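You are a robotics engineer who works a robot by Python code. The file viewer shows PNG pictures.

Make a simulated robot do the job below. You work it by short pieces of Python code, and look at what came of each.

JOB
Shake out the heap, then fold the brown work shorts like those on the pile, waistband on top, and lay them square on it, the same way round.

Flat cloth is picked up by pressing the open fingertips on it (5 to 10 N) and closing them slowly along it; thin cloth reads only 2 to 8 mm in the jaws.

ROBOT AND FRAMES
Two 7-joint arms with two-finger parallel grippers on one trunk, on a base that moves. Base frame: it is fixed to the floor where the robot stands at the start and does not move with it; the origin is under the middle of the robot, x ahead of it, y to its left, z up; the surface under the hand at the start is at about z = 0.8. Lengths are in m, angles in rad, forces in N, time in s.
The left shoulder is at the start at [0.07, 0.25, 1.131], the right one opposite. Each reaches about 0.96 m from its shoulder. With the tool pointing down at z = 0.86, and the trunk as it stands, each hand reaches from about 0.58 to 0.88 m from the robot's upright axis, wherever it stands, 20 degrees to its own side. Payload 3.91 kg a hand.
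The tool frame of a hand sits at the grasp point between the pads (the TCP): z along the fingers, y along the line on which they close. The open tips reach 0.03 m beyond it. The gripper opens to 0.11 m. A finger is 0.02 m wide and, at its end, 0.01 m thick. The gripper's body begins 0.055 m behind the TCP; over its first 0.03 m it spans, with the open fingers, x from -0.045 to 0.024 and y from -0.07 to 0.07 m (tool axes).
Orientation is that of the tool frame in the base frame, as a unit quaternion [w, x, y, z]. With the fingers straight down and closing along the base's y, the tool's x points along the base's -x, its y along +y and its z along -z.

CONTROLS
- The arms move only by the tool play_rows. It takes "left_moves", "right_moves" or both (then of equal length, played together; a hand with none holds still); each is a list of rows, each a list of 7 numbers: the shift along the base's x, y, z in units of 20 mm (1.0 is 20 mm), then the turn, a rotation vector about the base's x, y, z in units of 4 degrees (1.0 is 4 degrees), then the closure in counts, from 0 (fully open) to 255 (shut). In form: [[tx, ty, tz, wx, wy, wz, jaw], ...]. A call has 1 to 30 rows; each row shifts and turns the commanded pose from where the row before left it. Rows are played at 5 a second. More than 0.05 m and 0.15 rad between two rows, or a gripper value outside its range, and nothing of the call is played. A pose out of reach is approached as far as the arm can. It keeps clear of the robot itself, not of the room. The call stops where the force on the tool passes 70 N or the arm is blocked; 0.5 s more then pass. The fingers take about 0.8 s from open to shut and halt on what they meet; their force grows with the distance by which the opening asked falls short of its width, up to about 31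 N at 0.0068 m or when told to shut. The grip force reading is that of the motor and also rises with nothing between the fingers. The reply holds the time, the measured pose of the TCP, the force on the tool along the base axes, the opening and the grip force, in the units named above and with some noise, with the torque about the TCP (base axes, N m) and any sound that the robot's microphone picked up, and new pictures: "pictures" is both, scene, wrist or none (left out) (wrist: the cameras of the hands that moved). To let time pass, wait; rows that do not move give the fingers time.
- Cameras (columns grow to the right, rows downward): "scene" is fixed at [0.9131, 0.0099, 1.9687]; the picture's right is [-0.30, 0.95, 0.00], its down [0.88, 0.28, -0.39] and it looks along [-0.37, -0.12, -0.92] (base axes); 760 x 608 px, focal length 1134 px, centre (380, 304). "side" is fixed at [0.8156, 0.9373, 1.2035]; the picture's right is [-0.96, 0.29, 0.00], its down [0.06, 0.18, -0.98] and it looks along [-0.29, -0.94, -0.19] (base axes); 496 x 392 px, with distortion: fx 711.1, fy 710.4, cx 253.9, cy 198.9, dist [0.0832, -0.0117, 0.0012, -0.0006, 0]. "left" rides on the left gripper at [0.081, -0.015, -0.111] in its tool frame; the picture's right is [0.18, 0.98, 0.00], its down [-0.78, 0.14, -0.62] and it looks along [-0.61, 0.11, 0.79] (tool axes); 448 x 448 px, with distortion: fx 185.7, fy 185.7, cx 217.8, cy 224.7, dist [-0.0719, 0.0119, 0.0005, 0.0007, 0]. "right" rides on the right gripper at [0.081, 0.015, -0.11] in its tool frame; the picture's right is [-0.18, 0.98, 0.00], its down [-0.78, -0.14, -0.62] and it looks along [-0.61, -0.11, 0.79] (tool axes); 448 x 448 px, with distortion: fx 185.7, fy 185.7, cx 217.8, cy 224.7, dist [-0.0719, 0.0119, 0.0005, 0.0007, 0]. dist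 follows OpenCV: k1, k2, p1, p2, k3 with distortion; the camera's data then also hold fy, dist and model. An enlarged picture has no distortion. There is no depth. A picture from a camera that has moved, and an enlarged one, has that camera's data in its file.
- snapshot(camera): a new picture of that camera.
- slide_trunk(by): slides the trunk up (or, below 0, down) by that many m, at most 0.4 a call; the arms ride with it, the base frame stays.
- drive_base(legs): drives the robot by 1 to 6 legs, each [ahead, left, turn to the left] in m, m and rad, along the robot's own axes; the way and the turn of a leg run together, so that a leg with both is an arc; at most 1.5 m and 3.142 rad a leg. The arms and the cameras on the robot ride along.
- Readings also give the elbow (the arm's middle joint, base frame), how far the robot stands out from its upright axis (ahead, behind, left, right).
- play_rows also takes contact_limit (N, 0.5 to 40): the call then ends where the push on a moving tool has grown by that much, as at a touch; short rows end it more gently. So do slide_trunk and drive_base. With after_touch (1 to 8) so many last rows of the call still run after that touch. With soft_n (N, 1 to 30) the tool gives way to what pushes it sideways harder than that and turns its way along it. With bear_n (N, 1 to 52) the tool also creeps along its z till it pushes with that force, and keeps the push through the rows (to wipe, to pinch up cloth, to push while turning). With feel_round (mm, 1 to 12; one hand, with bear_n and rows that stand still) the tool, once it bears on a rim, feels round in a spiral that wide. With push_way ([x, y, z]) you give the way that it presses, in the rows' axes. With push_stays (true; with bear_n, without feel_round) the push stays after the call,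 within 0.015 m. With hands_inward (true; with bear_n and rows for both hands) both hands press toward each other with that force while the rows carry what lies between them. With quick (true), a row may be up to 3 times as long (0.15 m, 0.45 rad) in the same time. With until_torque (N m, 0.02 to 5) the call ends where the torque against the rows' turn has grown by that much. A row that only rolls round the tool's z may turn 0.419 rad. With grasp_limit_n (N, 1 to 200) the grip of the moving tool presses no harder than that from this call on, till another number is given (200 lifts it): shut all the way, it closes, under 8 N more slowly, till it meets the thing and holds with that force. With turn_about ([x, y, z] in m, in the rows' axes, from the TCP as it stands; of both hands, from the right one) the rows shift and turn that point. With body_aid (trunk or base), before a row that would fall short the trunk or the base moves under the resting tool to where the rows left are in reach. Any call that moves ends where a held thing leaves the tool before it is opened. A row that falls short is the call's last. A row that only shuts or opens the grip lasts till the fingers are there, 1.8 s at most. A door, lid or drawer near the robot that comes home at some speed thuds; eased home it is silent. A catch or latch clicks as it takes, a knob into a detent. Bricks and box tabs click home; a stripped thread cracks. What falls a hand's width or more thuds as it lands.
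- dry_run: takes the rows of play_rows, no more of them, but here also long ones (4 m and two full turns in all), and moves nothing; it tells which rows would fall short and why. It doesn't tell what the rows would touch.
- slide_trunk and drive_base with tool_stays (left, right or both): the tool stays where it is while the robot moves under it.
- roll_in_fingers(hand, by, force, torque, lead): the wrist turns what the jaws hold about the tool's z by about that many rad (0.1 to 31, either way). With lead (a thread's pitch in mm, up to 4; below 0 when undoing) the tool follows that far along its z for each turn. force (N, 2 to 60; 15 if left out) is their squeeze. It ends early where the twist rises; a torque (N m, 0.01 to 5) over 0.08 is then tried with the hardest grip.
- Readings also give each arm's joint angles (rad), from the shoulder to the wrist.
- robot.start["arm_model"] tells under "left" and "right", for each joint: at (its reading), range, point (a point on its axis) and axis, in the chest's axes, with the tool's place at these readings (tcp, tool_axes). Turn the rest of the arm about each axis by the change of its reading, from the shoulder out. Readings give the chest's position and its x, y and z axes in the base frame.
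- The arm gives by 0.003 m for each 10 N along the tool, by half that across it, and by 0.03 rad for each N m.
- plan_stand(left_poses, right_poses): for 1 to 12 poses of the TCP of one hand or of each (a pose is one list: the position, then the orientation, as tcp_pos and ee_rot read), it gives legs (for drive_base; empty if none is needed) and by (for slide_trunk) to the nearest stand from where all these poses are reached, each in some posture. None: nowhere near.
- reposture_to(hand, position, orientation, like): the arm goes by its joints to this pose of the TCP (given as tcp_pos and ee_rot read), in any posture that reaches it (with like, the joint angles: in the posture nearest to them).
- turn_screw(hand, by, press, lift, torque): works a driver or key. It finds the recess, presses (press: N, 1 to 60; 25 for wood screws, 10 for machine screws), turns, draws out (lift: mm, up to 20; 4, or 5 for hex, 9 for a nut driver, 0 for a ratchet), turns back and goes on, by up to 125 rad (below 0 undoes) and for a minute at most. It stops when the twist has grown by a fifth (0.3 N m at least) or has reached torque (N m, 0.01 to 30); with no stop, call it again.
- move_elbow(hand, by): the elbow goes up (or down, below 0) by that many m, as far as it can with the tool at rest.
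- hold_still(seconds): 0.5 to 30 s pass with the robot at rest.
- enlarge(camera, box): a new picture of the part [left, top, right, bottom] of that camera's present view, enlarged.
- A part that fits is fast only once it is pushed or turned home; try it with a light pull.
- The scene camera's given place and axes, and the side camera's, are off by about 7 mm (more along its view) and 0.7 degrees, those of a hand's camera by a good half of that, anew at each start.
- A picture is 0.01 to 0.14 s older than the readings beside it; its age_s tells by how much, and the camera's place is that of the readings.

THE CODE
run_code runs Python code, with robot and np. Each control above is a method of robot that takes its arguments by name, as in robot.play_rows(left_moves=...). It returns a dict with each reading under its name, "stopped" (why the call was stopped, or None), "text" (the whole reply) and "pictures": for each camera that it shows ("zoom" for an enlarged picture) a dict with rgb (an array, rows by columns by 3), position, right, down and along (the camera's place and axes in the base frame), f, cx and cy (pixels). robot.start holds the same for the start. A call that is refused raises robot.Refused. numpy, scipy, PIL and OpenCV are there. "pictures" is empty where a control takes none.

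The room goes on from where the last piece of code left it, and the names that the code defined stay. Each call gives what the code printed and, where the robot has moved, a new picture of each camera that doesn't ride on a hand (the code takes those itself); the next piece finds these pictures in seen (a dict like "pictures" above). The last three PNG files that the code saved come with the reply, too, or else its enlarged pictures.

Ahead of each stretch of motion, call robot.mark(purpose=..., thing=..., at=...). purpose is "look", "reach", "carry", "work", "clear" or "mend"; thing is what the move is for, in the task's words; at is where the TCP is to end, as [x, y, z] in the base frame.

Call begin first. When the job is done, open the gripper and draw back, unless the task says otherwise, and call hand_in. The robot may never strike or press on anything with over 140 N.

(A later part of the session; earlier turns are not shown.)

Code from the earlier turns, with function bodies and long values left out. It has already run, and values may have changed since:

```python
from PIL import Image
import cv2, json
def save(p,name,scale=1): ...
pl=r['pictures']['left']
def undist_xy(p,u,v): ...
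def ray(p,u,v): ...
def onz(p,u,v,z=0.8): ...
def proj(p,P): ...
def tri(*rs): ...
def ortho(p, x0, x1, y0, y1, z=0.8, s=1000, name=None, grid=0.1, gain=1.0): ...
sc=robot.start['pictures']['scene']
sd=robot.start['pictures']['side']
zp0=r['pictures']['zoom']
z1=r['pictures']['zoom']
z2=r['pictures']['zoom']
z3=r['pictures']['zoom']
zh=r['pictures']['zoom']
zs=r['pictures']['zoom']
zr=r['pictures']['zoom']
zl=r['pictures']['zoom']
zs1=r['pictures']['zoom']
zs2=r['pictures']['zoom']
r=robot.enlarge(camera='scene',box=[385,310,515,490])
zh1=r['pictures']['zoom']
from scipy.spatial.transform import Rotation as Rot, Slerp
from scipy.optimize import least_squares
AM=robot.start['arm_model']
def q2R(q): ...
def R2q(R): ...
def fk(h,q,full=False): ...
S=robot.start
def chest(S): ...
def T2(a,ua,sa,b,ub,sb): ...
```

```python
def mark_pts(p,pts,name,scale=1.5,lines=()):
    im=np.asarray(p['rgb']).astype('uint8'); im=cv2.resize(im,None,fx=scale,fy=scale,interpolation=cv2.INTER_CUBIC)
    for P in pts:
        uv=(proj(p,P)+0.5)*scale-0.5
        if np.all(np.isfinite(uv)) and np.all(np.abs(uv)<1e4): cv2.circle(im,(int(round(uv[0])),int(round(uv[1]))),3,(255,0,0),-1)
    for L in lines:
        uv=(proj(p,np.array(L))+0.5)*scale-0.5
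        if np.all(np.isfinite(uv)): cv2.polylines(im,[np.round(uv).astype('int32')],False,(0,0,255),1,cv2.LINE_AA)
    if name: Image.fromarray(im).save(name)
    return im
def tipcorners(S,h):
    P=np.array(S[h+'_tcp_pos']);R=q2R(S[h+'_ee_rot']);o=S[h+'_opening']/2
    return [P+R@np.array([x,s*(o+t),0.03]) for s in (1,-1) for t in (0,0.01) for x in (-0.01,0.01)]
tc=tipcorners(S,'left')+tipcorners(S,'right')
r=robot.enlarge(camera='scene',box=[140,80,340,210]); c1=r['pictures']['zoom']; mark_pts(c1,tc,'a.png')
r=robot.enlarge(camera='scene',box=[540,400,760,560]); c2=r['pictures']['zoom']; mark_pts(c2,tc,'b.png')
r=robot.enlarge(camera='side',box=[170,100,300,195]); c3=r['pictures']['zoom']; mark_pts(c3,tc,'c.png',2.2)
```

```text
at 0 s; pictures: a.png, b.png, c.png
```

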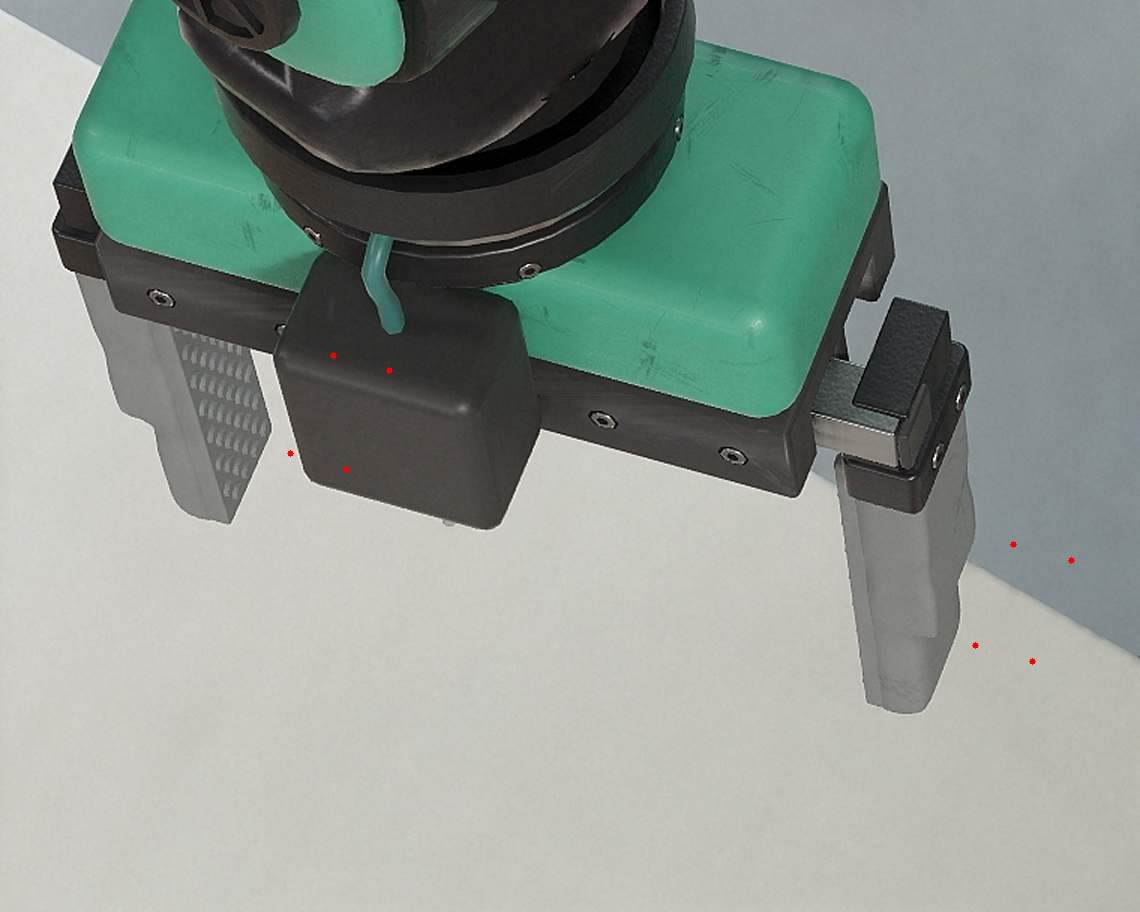

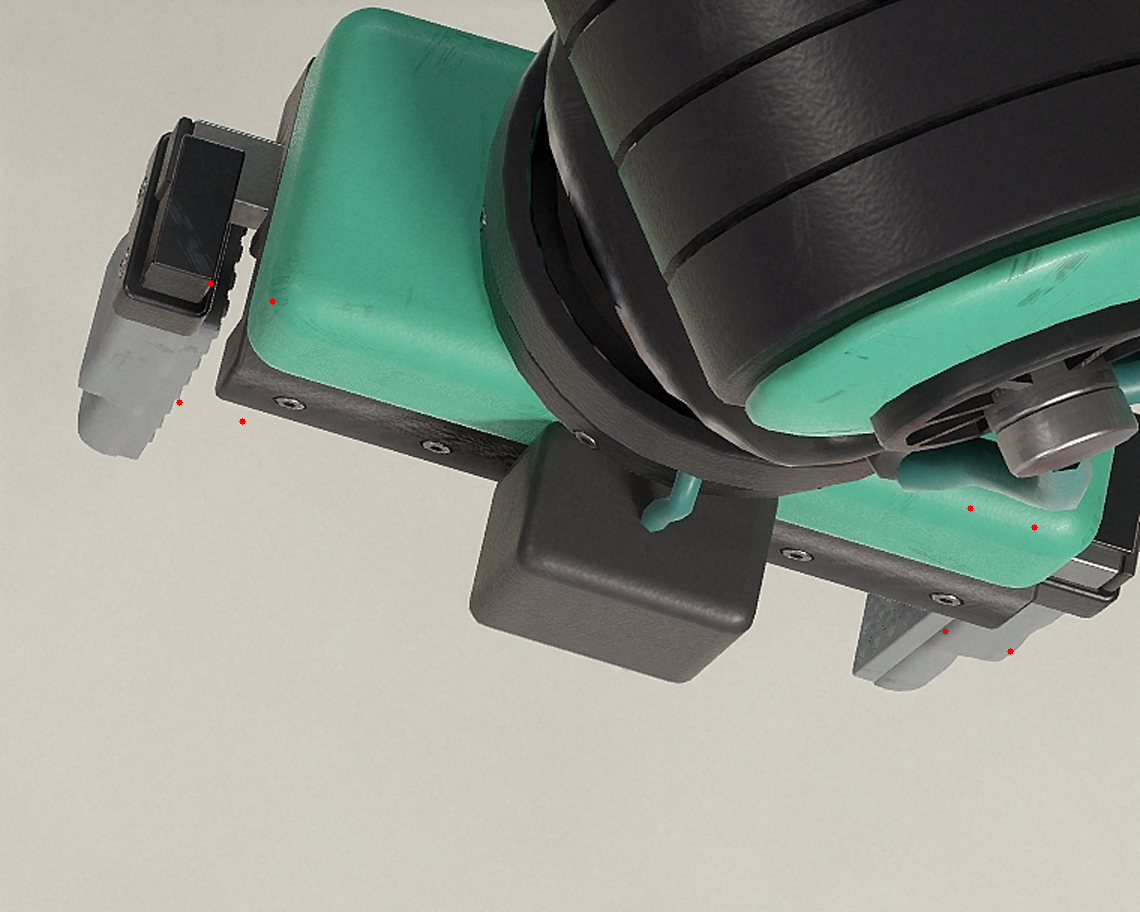

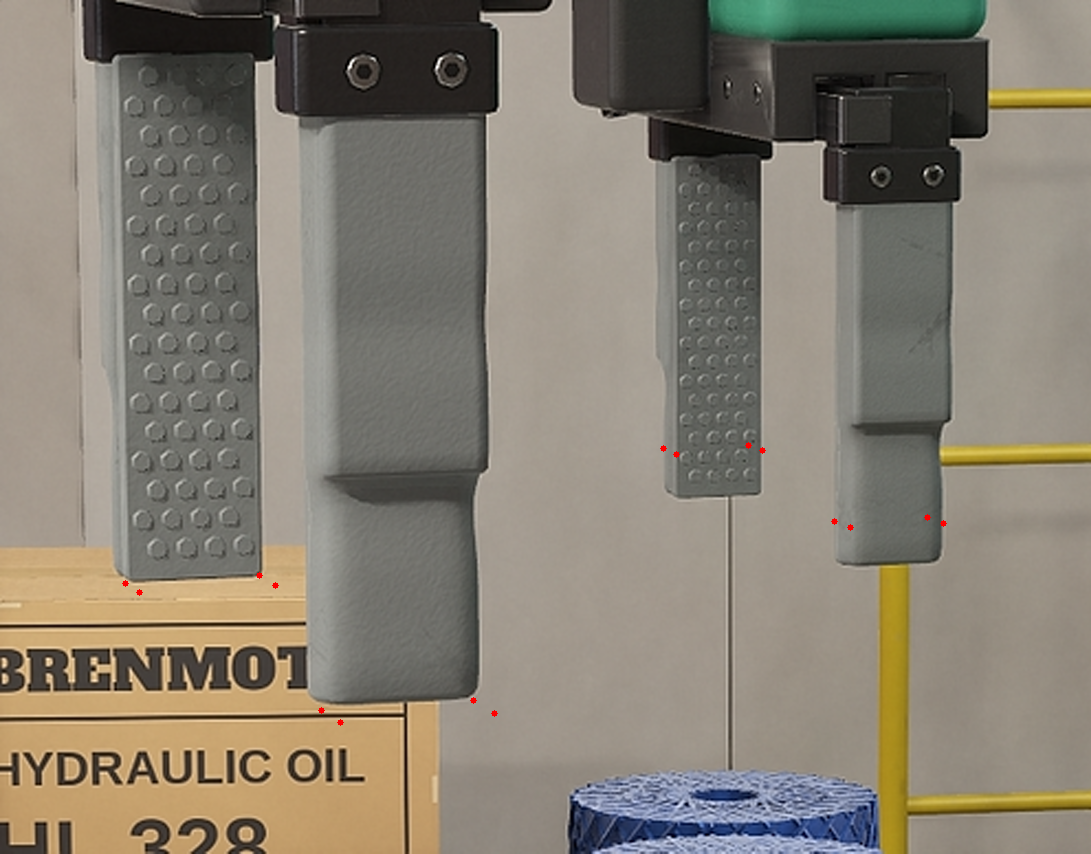

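```python
CAMS=['scene','side','left','right']
CORR={c:np.zeros(6) for c in CAMS}
def fix(p,cam,corr=None):
    k=CORR[cam] if corr is None else corr
    A=np.array([p['right'],p['down'],p['along']],float).T
    A2=A@Rot.from_rotvec(k[3:]).as_matrix()
    q=dict(p); q['position']=np.array(p['position'])+A@k[:3]; q['right'],q['down'],q['along']=A2.T
    return q
def px(u,v,s): return np.array([(u+0.5)/s-0.5,(v+0.5)/s-0.5])
def tp(S,h,x,y,z=0.03): return np.array(S[h+'_tcp_pos'])+q2R(S[h+'_ee_rot'])@np.array([x,y,z])
KN=[] # cam,pic,uv,point,group
KN+=[('scene',c1,px(230,522,1.5),tp(S,'right',-0.01,-0.055),'r0'),('scene',c1,px(271,427,1.5),tp(S,'right',0.01,-0.055),'r0'),('scene',c1,px(866,703,1.5),tp(S,'right',-0.01,0.055),'r0'),
 ('scene',c2,px(137,459,1.5),tp(S,'left',-0.01,-0.055),'l0'),('scene',c2,px(853,676,1.5),tp(S,'left',-0.01,0.055),'l0'),
 ('side',c3,px(129,581,2.2),tp(S,'left',-0.01,-0.055),'l0'),('side',c3,px(262,575,2.2),tp(S,'left',0.01,-0.055),'l0'),('side',c3,px(308,699,2.2),tp(S,'left',-0.01,0.055),'l0'),
 ('side',c3,px(678,498,2.2),tp(S,'right',-0.01,-0.055),'r0'),('side',c3,px(761,494,2.2),tp(S,'right',0.01,-0.055),'r0'),('side',c3,px(836,562,2.2),tp(S,'right',-0.01,0.055),'r0'),
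 ('right',zp0,px(752,468,2),tp(S,'right',0.01,-0.055),'r0'),('right',zp0,px(791,546,2),tp(S,'right',-0.01,-0.055),'r0'),('right',zr,px(197,498,2),tp(S,'right',0.01,0.055),'r0'),
 ('left',pl,px(312,352,2),tp(S,'left',0.01,-0.055),'l0'),('left',pl,px(580,399,2),tp(S,'left',0.01,0.055),'l0'),('left',pl,px(564,433,2),tp(S,'left',-0.01,0.055),'l0')]
FE={'A':[('scene',zh1,px(532,238,1.5)),('side',zs1,px(717,560,2.2)),('right',zr,px(552,288,2)),('left',zl,px(566,18,2))],
 'B':[('scene',zh1,px(801,765,1.5)),('side',zs2,px(722,740,2.2)),('left',zl,px(845,465,2))],
 'C':[('scene',zh,px(893,765,1.5)),('side',zs,px(478,708,2.2)),('left',zl,px(833,630,2))],
 'h1':[('scene',zh,px(243,793,1.5)),('left',zl,px(408,715,2)),('right',zr,px(187,843,2)),('side',zs,px(70,488,2.2))],
 'h2':[('scene',zh,px(248,342,1.5)),('right',zr,px(56,573,2))],
 'pNL':[('scene',z3,px(727,207,1.4)),('right',zp0,px(820,375,2))],
 'pNR':[('side',z2,px(893,205,2)),('right',zp0,px(72,150,2))],
 'pFR':[('side',z1,px(476,193,2)),('right',zp0,px(426,698,2))],
 'pHem':[('side',z2,px(95,178,2)),('right',zp0,px(150,520,2))] }
FE.pop('pHem')
def bundle(verbose=True):
    groups=sorted({k[4] for k in KN}); names=list(FE)
    P0=[tri(*[ray(fix(p,c),*uv) for c,p,uv in FE[n]])[0] for n in names]
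    def res(x,show=False):
        cr={c:x[6*i:6*i+6] for i,c in enumerate(CAMS)}; o=24
        go={g:x[o+3*i:o+3*i+3] for i,g in enumerate(groups)}; o+=3*len(groups)
        R=[]
        for c in CAMS:
            s=(0.006,0.010) if c in('scene','side') else (0.003,0.006)
            R+=list(cr[c][:3]/s[0])+list(cr[c][3:]/s[1])
        for g in groups: R+=list(go[g]/0.003)
        for c,p,uv,P,g in KN:
            q=fix(p,c,cr[c]); PP=P+(go[g] if c in('scene','side') else 0)
            e=(proj(q,PP)-uv)/p['f']*np.linalg.norm(PP-q['position']); R+=list(e/0.0008)
            if show: print(c,g,np.round(e*1000,1))
        for i,n in enumerate(names):
            P=x[o+3*i:o+3*i+3]
            for c,p,uv in FE[n]:
                q=fix(p,c,cr[c]); e=(proj(q,P)-uv)/p['f']*np.linalg.norm(P-q['position']); R+=list(e/(0.002 if c in('scene','side') else 0.003))
                if show: print(n,c,np.round(P,4),np.round(e*1000,1))
        if show: print(go)
        return np.array(R)
    x0=np.concatenate([CORR[c] for c in CAMS]+[np.zeros(3*len(groups))]+P0)
    s=least_squares(res,x0,x_scale=0.01)
    for i,c in enumerate(CAMS): CORR[c]=s.x[6*i:6*i+6].copy()
    if verbose: res(s.x,True)
    print({c:np.round(CORR[c],4) for c in CAMS})
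bundle()
```

```text
scene r0 [0.1 0.4]
scene r0 [ 0.5 -0.4]
scene r0 [-0.6 -0.2]
scene l0 [0.6 0.6]
scene l0 [-0.7 -0.4]
side l0 [0.  0.4]
side l0 [0.4 0.3]
side l0 [-0.2 -0.5]
side r0 [-0.2 -0.3]
side r0 [ 0.5 -0.1]
side r0 [-0.4  0.3]
right r0 [ 0.1 -0.5]
right r0 [0.3 1.5]
right r0 [-0.2 -0.2]
left l0 [ 0.9 -0.1]
left l0 [ 0.  -0.9]
left l0 [-0.9  0.8]
A scene [ 0.4684 -0.0393  0.8089] [0.2 1. ]
A side [ 0.4684 -0.0393  0.8089] [ 0.  -0.3]
A right [ 0.4684 -0.0393  0.8089] [ 0.  -1.4]
A left [ 0.4684 -0.0393  0.8089] [-0.6  0.1]
B scene [0.5611 0.0455 0.801 ] [-0.5  0.7]
B side [0.5611 0.0455 0.801 ] [ 1.9 -0.2]
B left [0.5611 0.0455 0.801 ] [-0.5  1.4]
C scene [0.6155 0.0435 0.8094] [ 1.3 -2. ]
C side [0.6155 0.0435 0.8094] [-2.9  0.6]
C left [0.6155 0.0435 0.8094] [-0.2 -1.1]
h1 scene [ 0.688  -0.1496  0.8071] [0.5 0.8]
h1 left [ 0.688  -0.1496  0.8071] [-1.6  2.6]
h1 right [ 0.688  -0.1496  0.8071] [-0.8 -0.6]
h1 side [ 0.688  -0.1496  0.8071] [1.8 0.4]
h2 scene [ 0.5443 -0.1995  0.8049] [-0.4  0. ]
h2 right [ 0.5443 -0.1995  0.8049] [ 0.8 -0.4]
pNL scene [ 0.4769 -0.3801  0.8286] [-0.7 -0.4]
pNL right [ 0.4769 -0.3801  0.8286] [ 1.7 -0.5]
pNR side [ 0.346  -0.6223  0.8282] [-1.1 -0.4]
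pNR right [ 0.346  -0.6223  0.8282] [ 0.3 -1.5]
pFR side [ 0.6238 -0.6722  0.8258] [-0.3 -0.3]
pFR right [ 0.6238 -0.6722  0.8258] [ 0.1 -0.8]
{'l0': array([ 0.00133215, -0.00102636,  0.00473297]), 'r0': array([ 0.00208343,  0.00033012, -0.00182988])}
{'scene': array([ 0.0053, -0.0008,  0.0052,  0.006 ,  0.0117,  0.0006]), 'side': array([ 0.0032,  0.0032,  0.0024,  0.0083, -0.0039, -0.0027]), 'left': array([-0.0037,  0.0008,  0.007 , -0.0051, -0.0067, -0.0071]), 'right': array([0.0044, 0.0053, 0.0017, 0.0024, 0.0055, 0.0006])}
at 0 s; pictures: none, as the robot has not moved
```

```python
np.set_printoptions(precision=3,suppress=True,linewidth=150)
def curve3(pa,ca,pts_a,sa,pb,cb,pts_b,sb):
    # for each point on curve a, nearest-ray match along polyline b
    A=fix(pa,ca);B=fix(pb,cb); pb_=np.array(pts_b,float)
    dense=np.concatenate([np.linspace(pb_[i],pb_[i+1],25) for i in range(len(pb_)-1)])
    rb=[ray(B,*px(u,v,sb)) for u,v in dense]
    for u,v in pts_a:
        ra=ray(A,*px(u,v,sa)); c=[tri(ra,r) for r in rb]; k=int(np.argmin([x[1][0] for x in c])); print((u,v),c[k][0],round(c[k][1][0],4),dense[k])
print('B seam'); curve3(zs2,'side',[(330,612),(450,530),(570,420),(700,320),(815,230)],2.2,zh1,'scene',[(680,875),(705,835),(713,780),(705,715),(690,650),(680,600)],1.5)
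print('B seam2'); curve3(zs2,'side',[(330,612),(450,530),(570,420),(700,320),(815,230)],2.2,zl,'left',[(775,575),(790,530),(772,470),(745,410),(715,365),(680,338)],2)
print('A seam'); curve3(zs1,'side',[(660,385),(700,370),(755,380)],2.2,zh1,'scene',[(365,165),(385,135),(402,108)],1.5)
print('overhang tip',tri(ray(fix(zh1,'scene'),*px(538,455,1.5)),ray(fix(zl,'left'),*px(608,280,2))), tri(ray(fix(zh1,'scene'),*px(538,455,1.5)),ray(fix(zr,'right'),*px(633,520,2))))
print('lobe',tri(ray(fix(zh1,'scene'),*px(685,617,1.5)),ray(fix(zr,'right'),*px(758,610,2))))
ortho(fix(zh,'scene'),0.38,0.74,-0.25,0.11,z=0.81,s=2500,name='a.png',grid=0.02)
ortho(fix(zr,'right'),0.38,0.74,-0.25,0.11,z=0.81,s=2500,name='b.png',grid=0.02)
ortho(fix(zl,'left'),0.38,0.74,-0.25,0.11,z=0.81,s=2500,name='c.png',grid=0.02)
```

```text
B seam
(330, 612) [0.597 0.027 0.813] 0.0034 [680. 875.]
(450, 530) [0.588 0.03  0.821] 0.0 [699.792 843.333]
(570, 420) [0.574 0.027 0.831] 0.0001 [711.   763.75]
(700, 320) [0.558 0.019 0.837] 0.0001 [694.375 668.958]
(815, 230) [0.545 0.012 0.843] 0.0017 [680. 600.]
B seam2
(330, 612) [0.599 0.021 0.81 ] 0.0001 [776.875 569.375]
(450, 530) [0.588 0.028 0.82 ] 0.0001 [786.25 541.25]
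(570, 420) [0.575 0.029 0.832] 0.0001 [781.75 502.5 ]
(700, 320) [0.559 0.024 0.839] 0.0001 [759.625 442.5  ]
(815, 230) [0.544 0.014 0.844] 0.0 [721.25  374.375]
A seam
(660, 385) [ 0.462 -0.078  0.816] 0.0001 [371.667 155.   ]
(700, 370) [ 0.458 -0.076  0.818] 0.0001 [384.167 136.25 ]
(755, 380) [ 0.451 -0.075  0.816] 0.0001 [398.458 113.625]
overhang tip (array([ 0.526, -0.023,  0.839]), [0.0014510236391668118, 0.0014510236391668421]) (array([ 0.531, -0.024,  0.856]), [0.0006061338985063946, 0.0006061338985065143])
lobe (array([0.56 , 0.013, 0.872]), [0.001307303896545883, 0.0013073038965459175])
at 0 s; pictures: a.png, b.png, c.png
```

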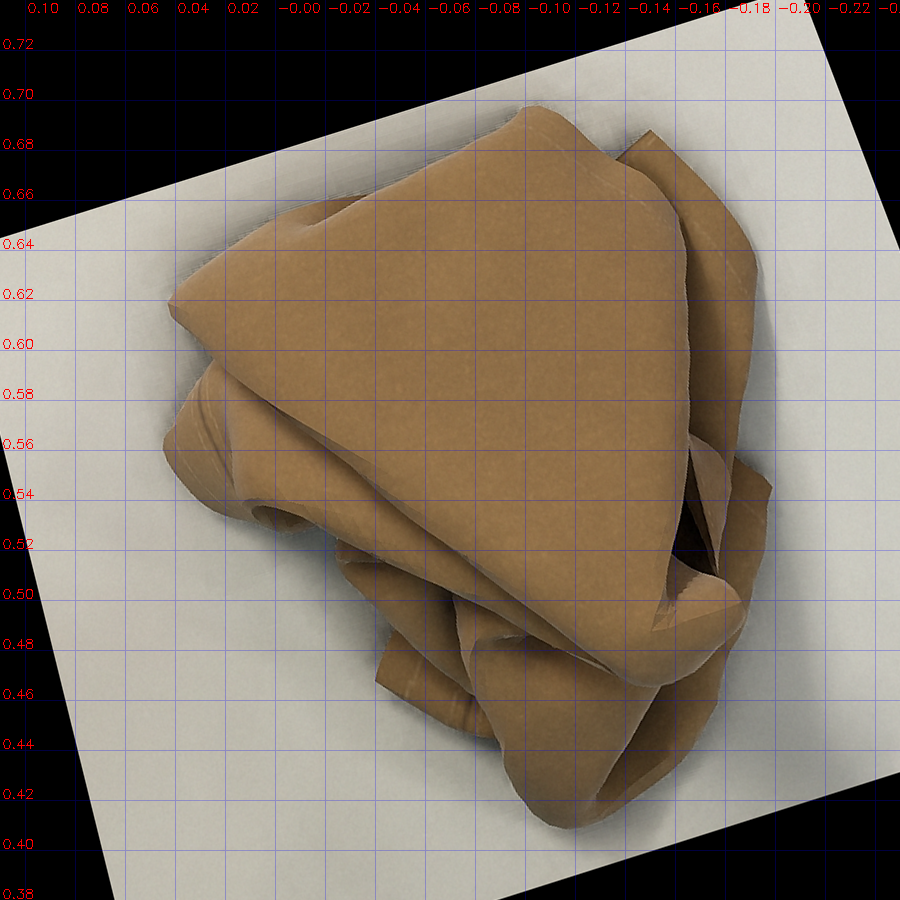

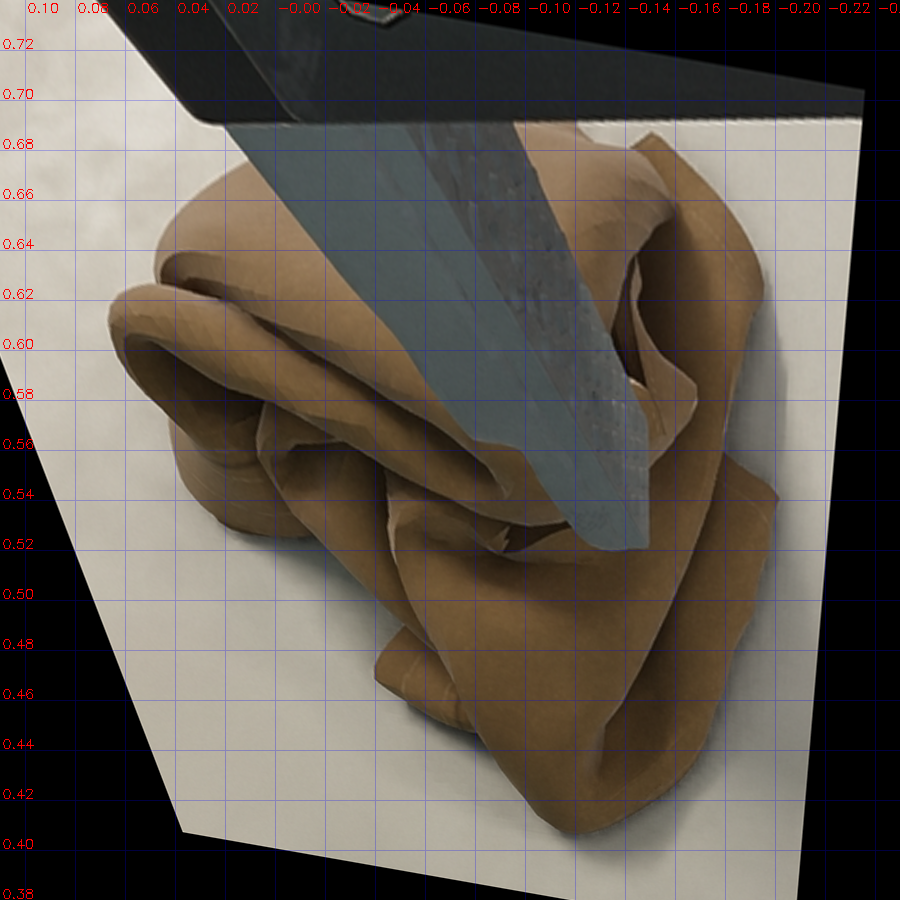

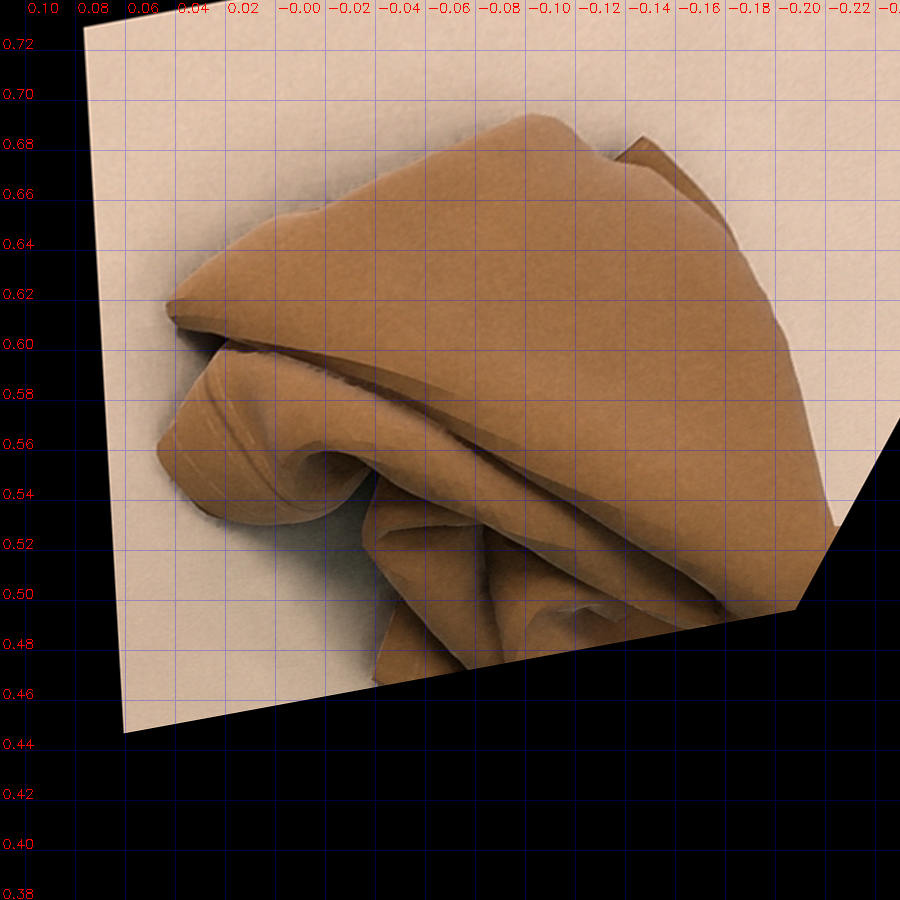

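```python
r=robot.enlarge(camera='scene',box=[270,310,370,410]); save(r['pictures']['zoom'],'a.png',1.5)
r=robot.enlarge(camera='side',box=[115,295,195,355]); save(r['pictures']['zoom'],'b.png',2.2)
r=robot.enlarge(camera='right',box=[250,165,320,235]); save(r['pictures']['zoom'],'c.png',2)
```

```text
at 0 s; pictures: a.png, b.png, c.png
```

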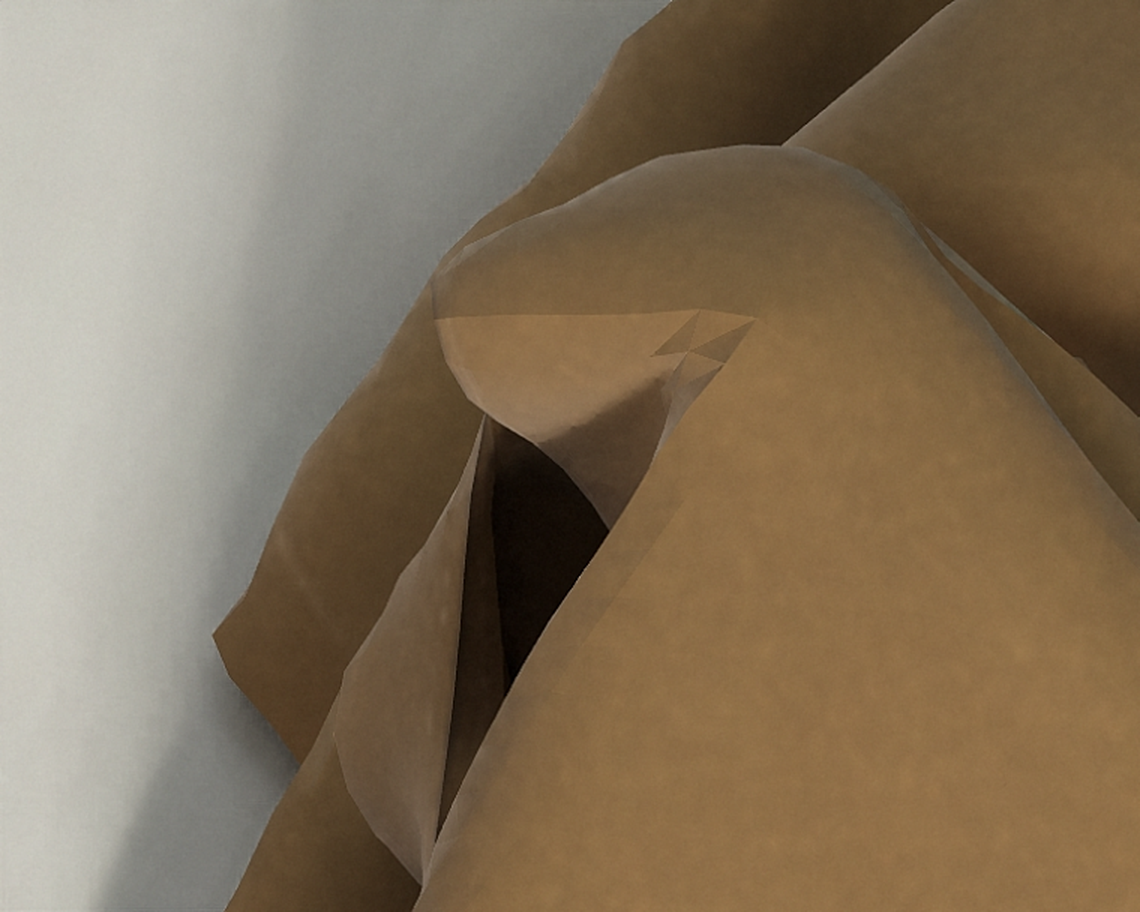

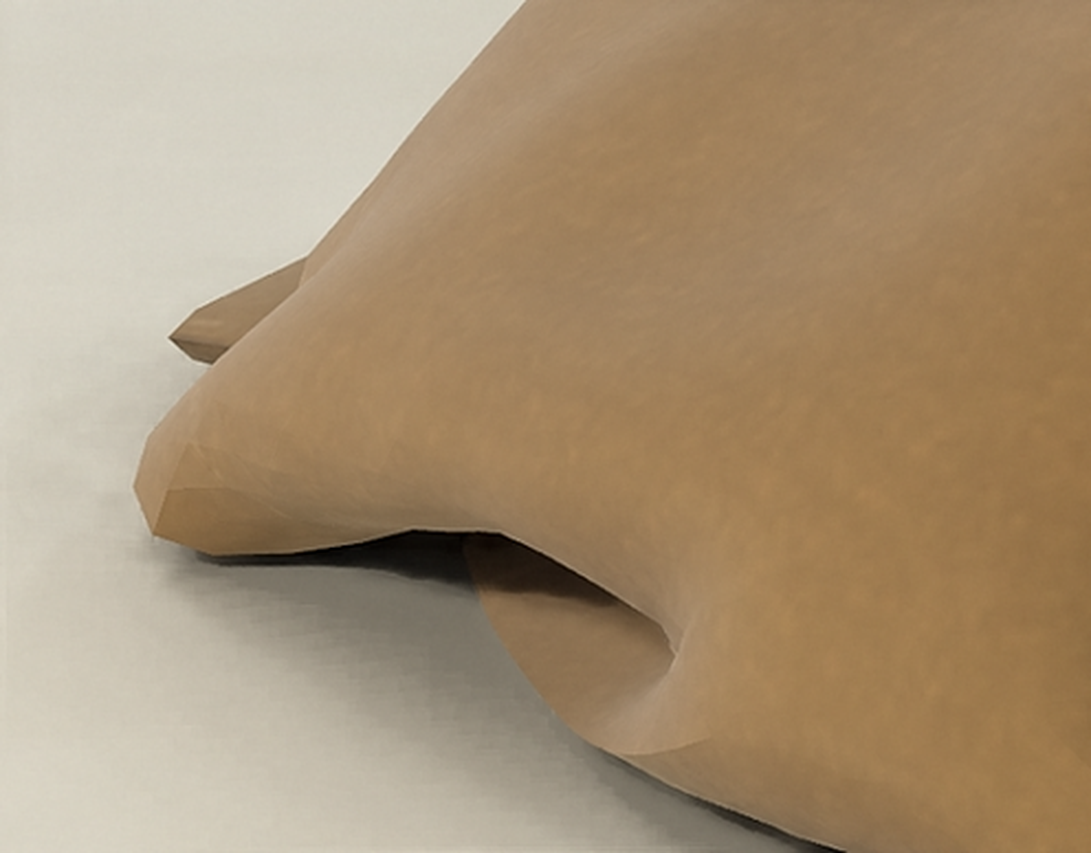

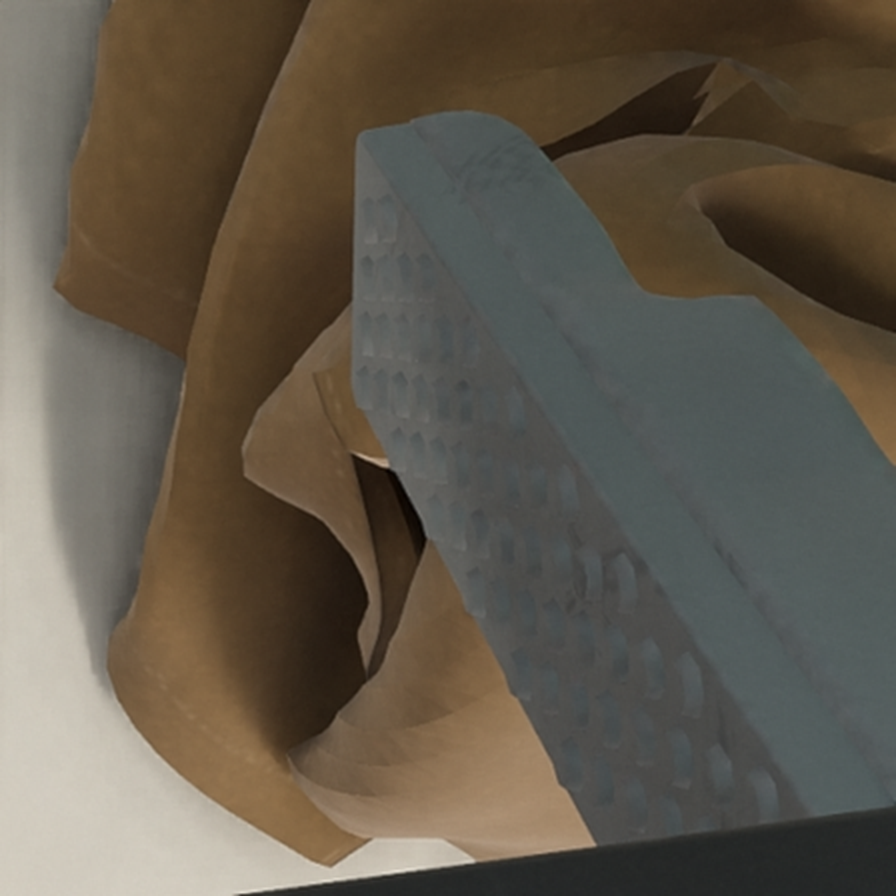

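```python
r=robot.enlarge(camera='right',box=[15,125,85,195]); pz1=r['pictures']['zoom']; save(pz1,'a.png',2)
r=robot.enlarge(camera='right',box=[30,185,110,255]); pz2=r['pictures']['zoom']; save(pz2,'b.png',2)
r=robot.enlarge(camera='left',box=[110,40,180,120]); save(r['pictures']['zoom'],'c.png',2)
```

```text
at 0 s; pictures: a.png, b.png, c.png
```

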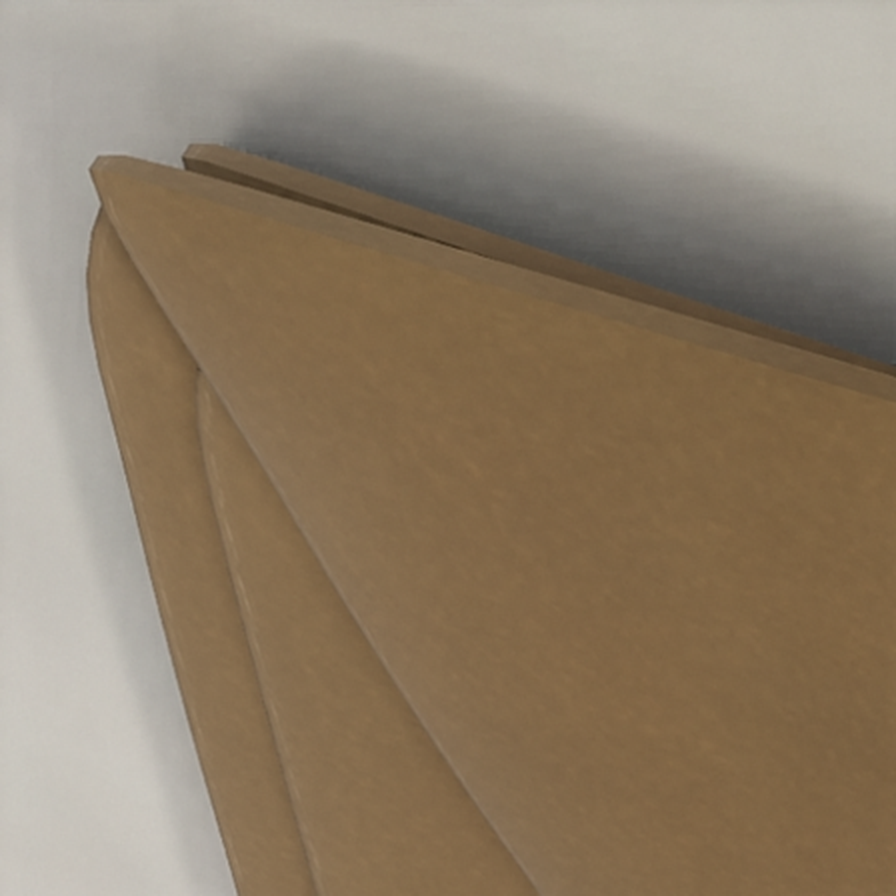

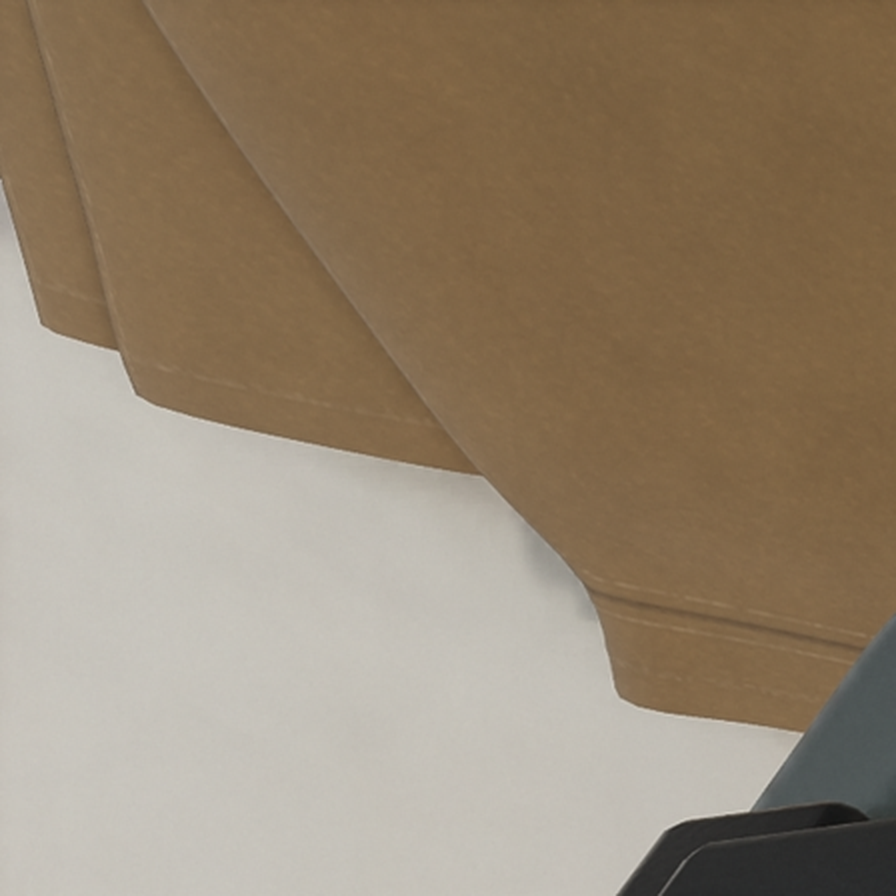

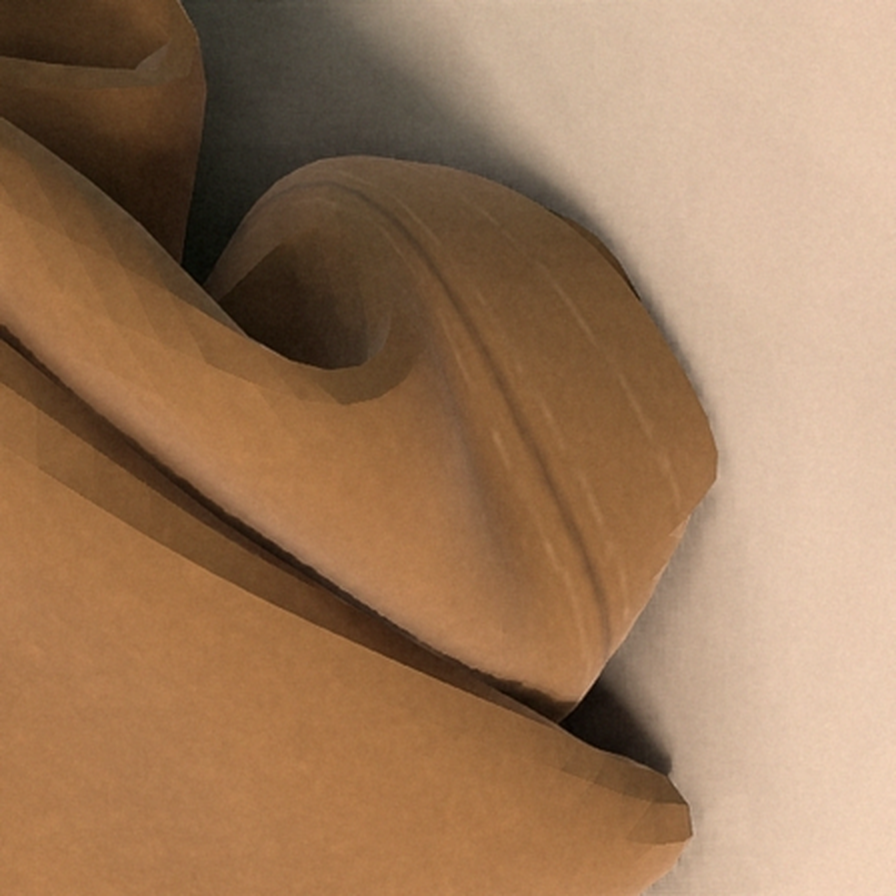

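```python
from scipy.interpolate import PchipInterpolator
D=np.radians
R0=np.diag([-1.,1,-1])
def Rz(a): return Rot.from_euler('z',a,degrees=True).as_matrix()
def ori(yaw=0,tilt=0,az=0):
    # default tool yawed by yaw; then fingertips swung by tilt toward azimuth az (deg)
    ax=np.array([np.sin(D(az)),-np.cos(D(az)),0.])
    return Rot.from_rotvec(ax*D(tilt)).as_matrix()@Rz(yaw)@R0
def jaw(o): return float(np.clip(255*(1-o/0.11),0,255))
ST=dict(robot.start); JAW={'left':0.,'right':0.}
def upd(r):
    for k,v in r.items():
        if k not in('pictures','text'): ST[k]=v
    return r
def pose(h): return np.array(ST[h+'_tcp_pos']),q2R(ST[h+'_ee_rot'])
def traj(h,wps,start=None):
    # wps: (row index, pos|None, R|None, jaw|None)
    P,R=pose(h) if start is None else start[:2]; J=JAW[h] if start is None else start[2]
    ts=[0];Ps=[P];Rs=[R];Js=[J]
    for t,p,r,j in wps:
        ts.append(t);Ps.append(Ps[-1] if p is None else np.array(p,float));Rs.append(Rs[-1] if r is None else r);Js.append(Js[-1] if j is None else j)
    tt=np.arange(ts[-1]+1)
    PP=PchipInterpolator(ts,np.array(Ps))(tt) if len(ts)>2 else np.linspace(Ps[0],Ps[1],ts[-1]+1)
    RR=Slerp(ts,Rot.from_matrix(Rs))(tt).as_matrix(); JJ=np.interp(tt,ts,Js)
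    return PP,RR,JJ
def torows(T):
    PP,RR,JJ=T
    return [[float(v) for v in list((PP[i]-PP[i-1])/0.02)+list(Rot.from_matrix(RR[i]@RR[i-1].T).as_rotvec()/D(4))+[round(JJ[i])]] for i in range(1,len(PP))]
def mk(L=None,R=None):
    kw={}
    if L is not None: kw['left_moves']=torows(L if isinstance(L,tuple) else traj('left',L))
    if R is not None: kw['right_moves']=torows(R if isinstance(R,tuple) else traj('right',R))
    return kw
def lim(kw):
    return {k:(len(v),round(max(np.linalg.norm(r[:3]) for r in v)*0.02,4),round(max(np.linalg.norm(r[3:6]) for r in v)*D(4),3)) for k,v in kw.items()}
def dry(L=None,R=None):
    kw=mk(L,R); print(lim(kw)); r=robot.dry_run(**kw); print(r['text']); return r
def brief():
    print('t',ST['t'],'stopped',ST['stopped'])
    for h in('left','right'):
        print(h,ST[h+'_tcp_pos'],'z',q2R(ST[h+'_ee_rot'])[:,2],'F',ST[h+'_wrist_force'],'open',ST[h+'_opening'],'grip',ST[h+'_grasp_force'],'q',np.round(ST[h+'_joint angles'],2))
def play(L=None,R=None,verbose=False,**opt):
    kw=mk(L,R); r=upd(robot.play_rows(**kw,**opt))
    for h in('left','right'):
        if h+'_moves' in kw: JAW[h]=kw[h+'_moves'][-1][6]
    if verbose: print(r['text'])
    else: brief()
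    return r
def box(x,y,z,n=0.008):
    g=np.meshgrid(*[np.linspace(a,b,max(2,int((b-a)/n)+1)) for a,b in(x,y,z)]); return np.stack([k.ravel() for k in g],1)
def handpts(P,R,o=0.05):
    w=box((-.045,.045),(-.045,.045),(-.25,-.115),0.012); w=w[np.hypot(w[:,0],w[:,1])<0.046]
    pts=np.concatenate([box((-.025,.025),(-.072,.072),(-.115,-.055)),box((-.047,-.025),(-.017,.017),(-.1,-.055)),box((.03,.1),(-.035,.035),(-.135,-.095)),w,box((-.01,.01),(o/2,o/2+.015),(-.055,.03)),box((-.01,.01),(-o/2-.015,-o/2),(-.055,.03))])
    return P+pts@R.T
from scipy.spatial import cKDTree
def gap(a,b): return cKDTree(a).query(b)[0].min()
# grasp A
e=np.array([-0.447,-0.894,0]); n=np.array([0.894,-0.447,0]); cA=np.array([0.468,-0.039,0.8])
RA=ori(-26.5,25,-26.5); tipA=cA+0.010*e+0.012*n+[0,0,0.01*np.sin(D(25))]; PA=tipA-0.03*RA[:,2]
for yb in(-70,-80,-90):
  for tb in(35,45):
    RB=ori(yb,tb,yb); tipB=np.array([0.561,0.010,0.8+0.01*np.sin(D(tb))+0.002]); PB=tipB-0.03*RB[:,2]
    hb=handpts(PB,RB,0.065); print(yb,tb,PB,gap(handpts(PA,RA,0.044),hb),hb[np.linalg.norm(hb-PB,axis=1)>0.07][:,2].min())
print(PA)
RB=ori(-80,42,-80); PB=np.array([0.561,0.010,0.809])-0.03*RB[:,2]
L=[(14,PB-0.07*RB[:,2],RB,jaw(0.065)),(18,PB,None,None)]
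Rr=[(14,PA-0.07*RA[:,2],RA,jaw(0.044)),(18,PA,None,None)]
dry(L,Rr);
```

```text
-70 35 [0.555 0.026 0.832] 0.0014074503045121505 0.8527721262645298
-70 45 [0.554 0.03  0.83 ] 0.003327114432724484 0.8267487373415292
-80 35 [0.558 0.027 0.832] 0.005522049751137957 0.8527721262645298
-80 45 [0.557 0.031 0.83 ] 0.015722459647224272 0.8267487373415292
-90 35 [0.561 0.027 0.832] 0.017112108236095016 0.8527721262645298
-90 45 [0.561 0.031 0.83 ] 0.02979313687883207 0.8267487373415292
[ 0.463 -0.048  0.831]
{'left_moves': (18, np.float64(0.0216), np.float64(0.111)), 'right_moves': (18, np.float64(0.0324), np.float64(0.045))}
every row is in reach
at 0 s; pictures: scene, side
```

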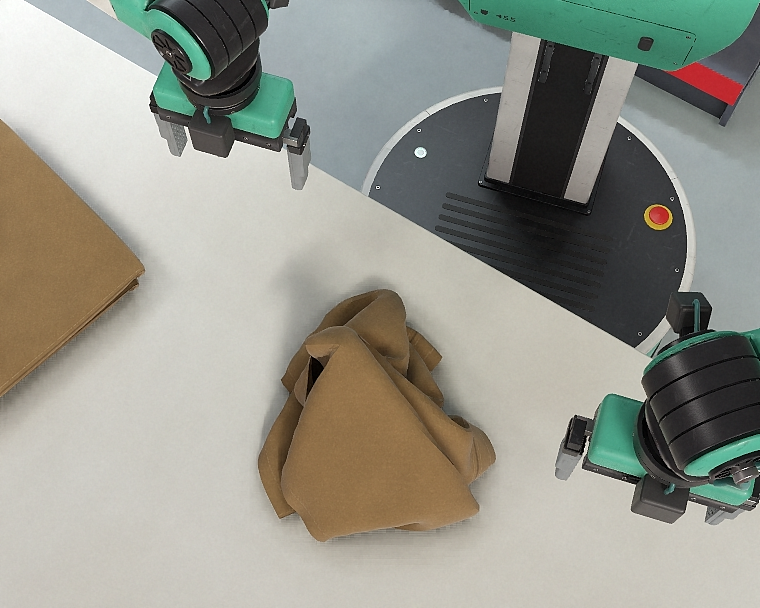

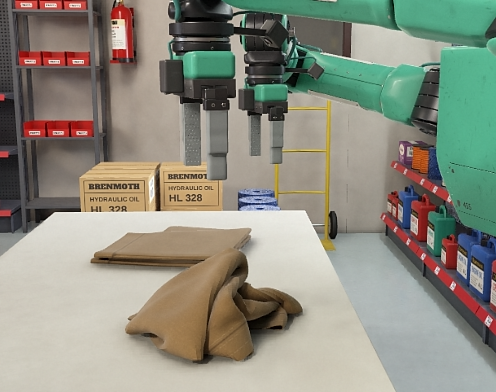

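```python
RB=ori(-90,44,-90); tipB=np.array([0.556,0.010,0.808]); PB=tipB-0.03*RB[:,2]
L=[(13,PB-0.085*RB[:,2]+[0,0,0.01],RB,jaw(0.068)),(17,PB-0.04*RB[:,2],None,None)]
Rr=[(8,[0.415,-0.11,1.0],ori(-17,17,-17),jaw(0.06)),(13,PA-0.085*RA[:,2],RA,jaw(0.044)),(17,PA-0.03*RA[:,2],None,None)]
TL=traj('left',L);TR=traj('right',Rr)
print([round(gap(handpts(TL[0][i],TL[1][i],0.068),handpts(TR[0][i],TR[1][i],0.044)),3) for i in range(8,18)])
r=dry(L,Rr)
if 'every row is in reach' in r['text']:
    robot.mark(purpose='reach',thing='waistband corners of the shorts',at=[float(v) for v in PB])
    r=play(L,Rr,pictures='wrist',verbose=True)
    wl=r['pictures']['left']; wr=r['pictures']['right']
    save(wl,'a.png',2); save(wr,'b.png',2)
```

```text
[np.float64(0.151), np.float64(0.132), np.float64(0.112), np.float64(0.095), np.float64(0.082), np.float64(0.079), np.float64(0.071), np.float64(0.063), np.float64(0.056), np.float64(0.051)]
{'left_moves': (17, np.float64(0.0222), np.float64(0.132)), 'right_moves': (17, np.float64(0.0284), np.float64(0.053))}
every row is in reach
t: 4.6
left_tcp_pos: [0.5552, 0.0588, 0.8596]
left_ee_rot: [0.265, 0.654, 0.656, -0.267]
left_wrist_force: [0.0, 0.2, 0.0]
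left_torque: [-0.02, 0.01, -0.02]
left_opening: 0.068
left_grasp_force: 0.0
left_joint angles: [1.262, 0.747, -1.515, 1.827, 1.77, -0.822, -0.684]
left_elbow: [0.363, 0.5071, 1.0371]
right_tcp_pos: [0.4498, -0.0417, 0.8595]
right_ee_rot: [0.212, 0.224, 0.95, -0.052]
right_wrist_force: [-0.2, 0.7, -0.4]
right_torque: [-0.09, -0.04, -0.03]
right_opening: 0.0437
right_grasp_force: 0.1
right_joint angles: [1.656, 0.286, -1.937, 2.152, -2.007, 1.559, -0.752]
right_elbow: [0.4579, -0.3451, 1.1559]
left joints allow a turn about the tool's z of: [2.269, -4.363]
right joints allow a turn about the tool's z of: [4.014, -2.443]
trunk travel left (down, up): [-0.566, 0.374]
robot x, y, heading: [0.0004, 0.003, 0.005]
stands out: [0.62, 0.29, 0.58, 0.42]
chest position: [0.0044, 0.0005, 1.1295]
chest axes: [[1.0, 0.0, -0.0039], [0.0, 1.0, -0.0005], [0.0039, 0.0005, 1.0]]
at 5 s; pictures: scene, side, a.png, b.png
```

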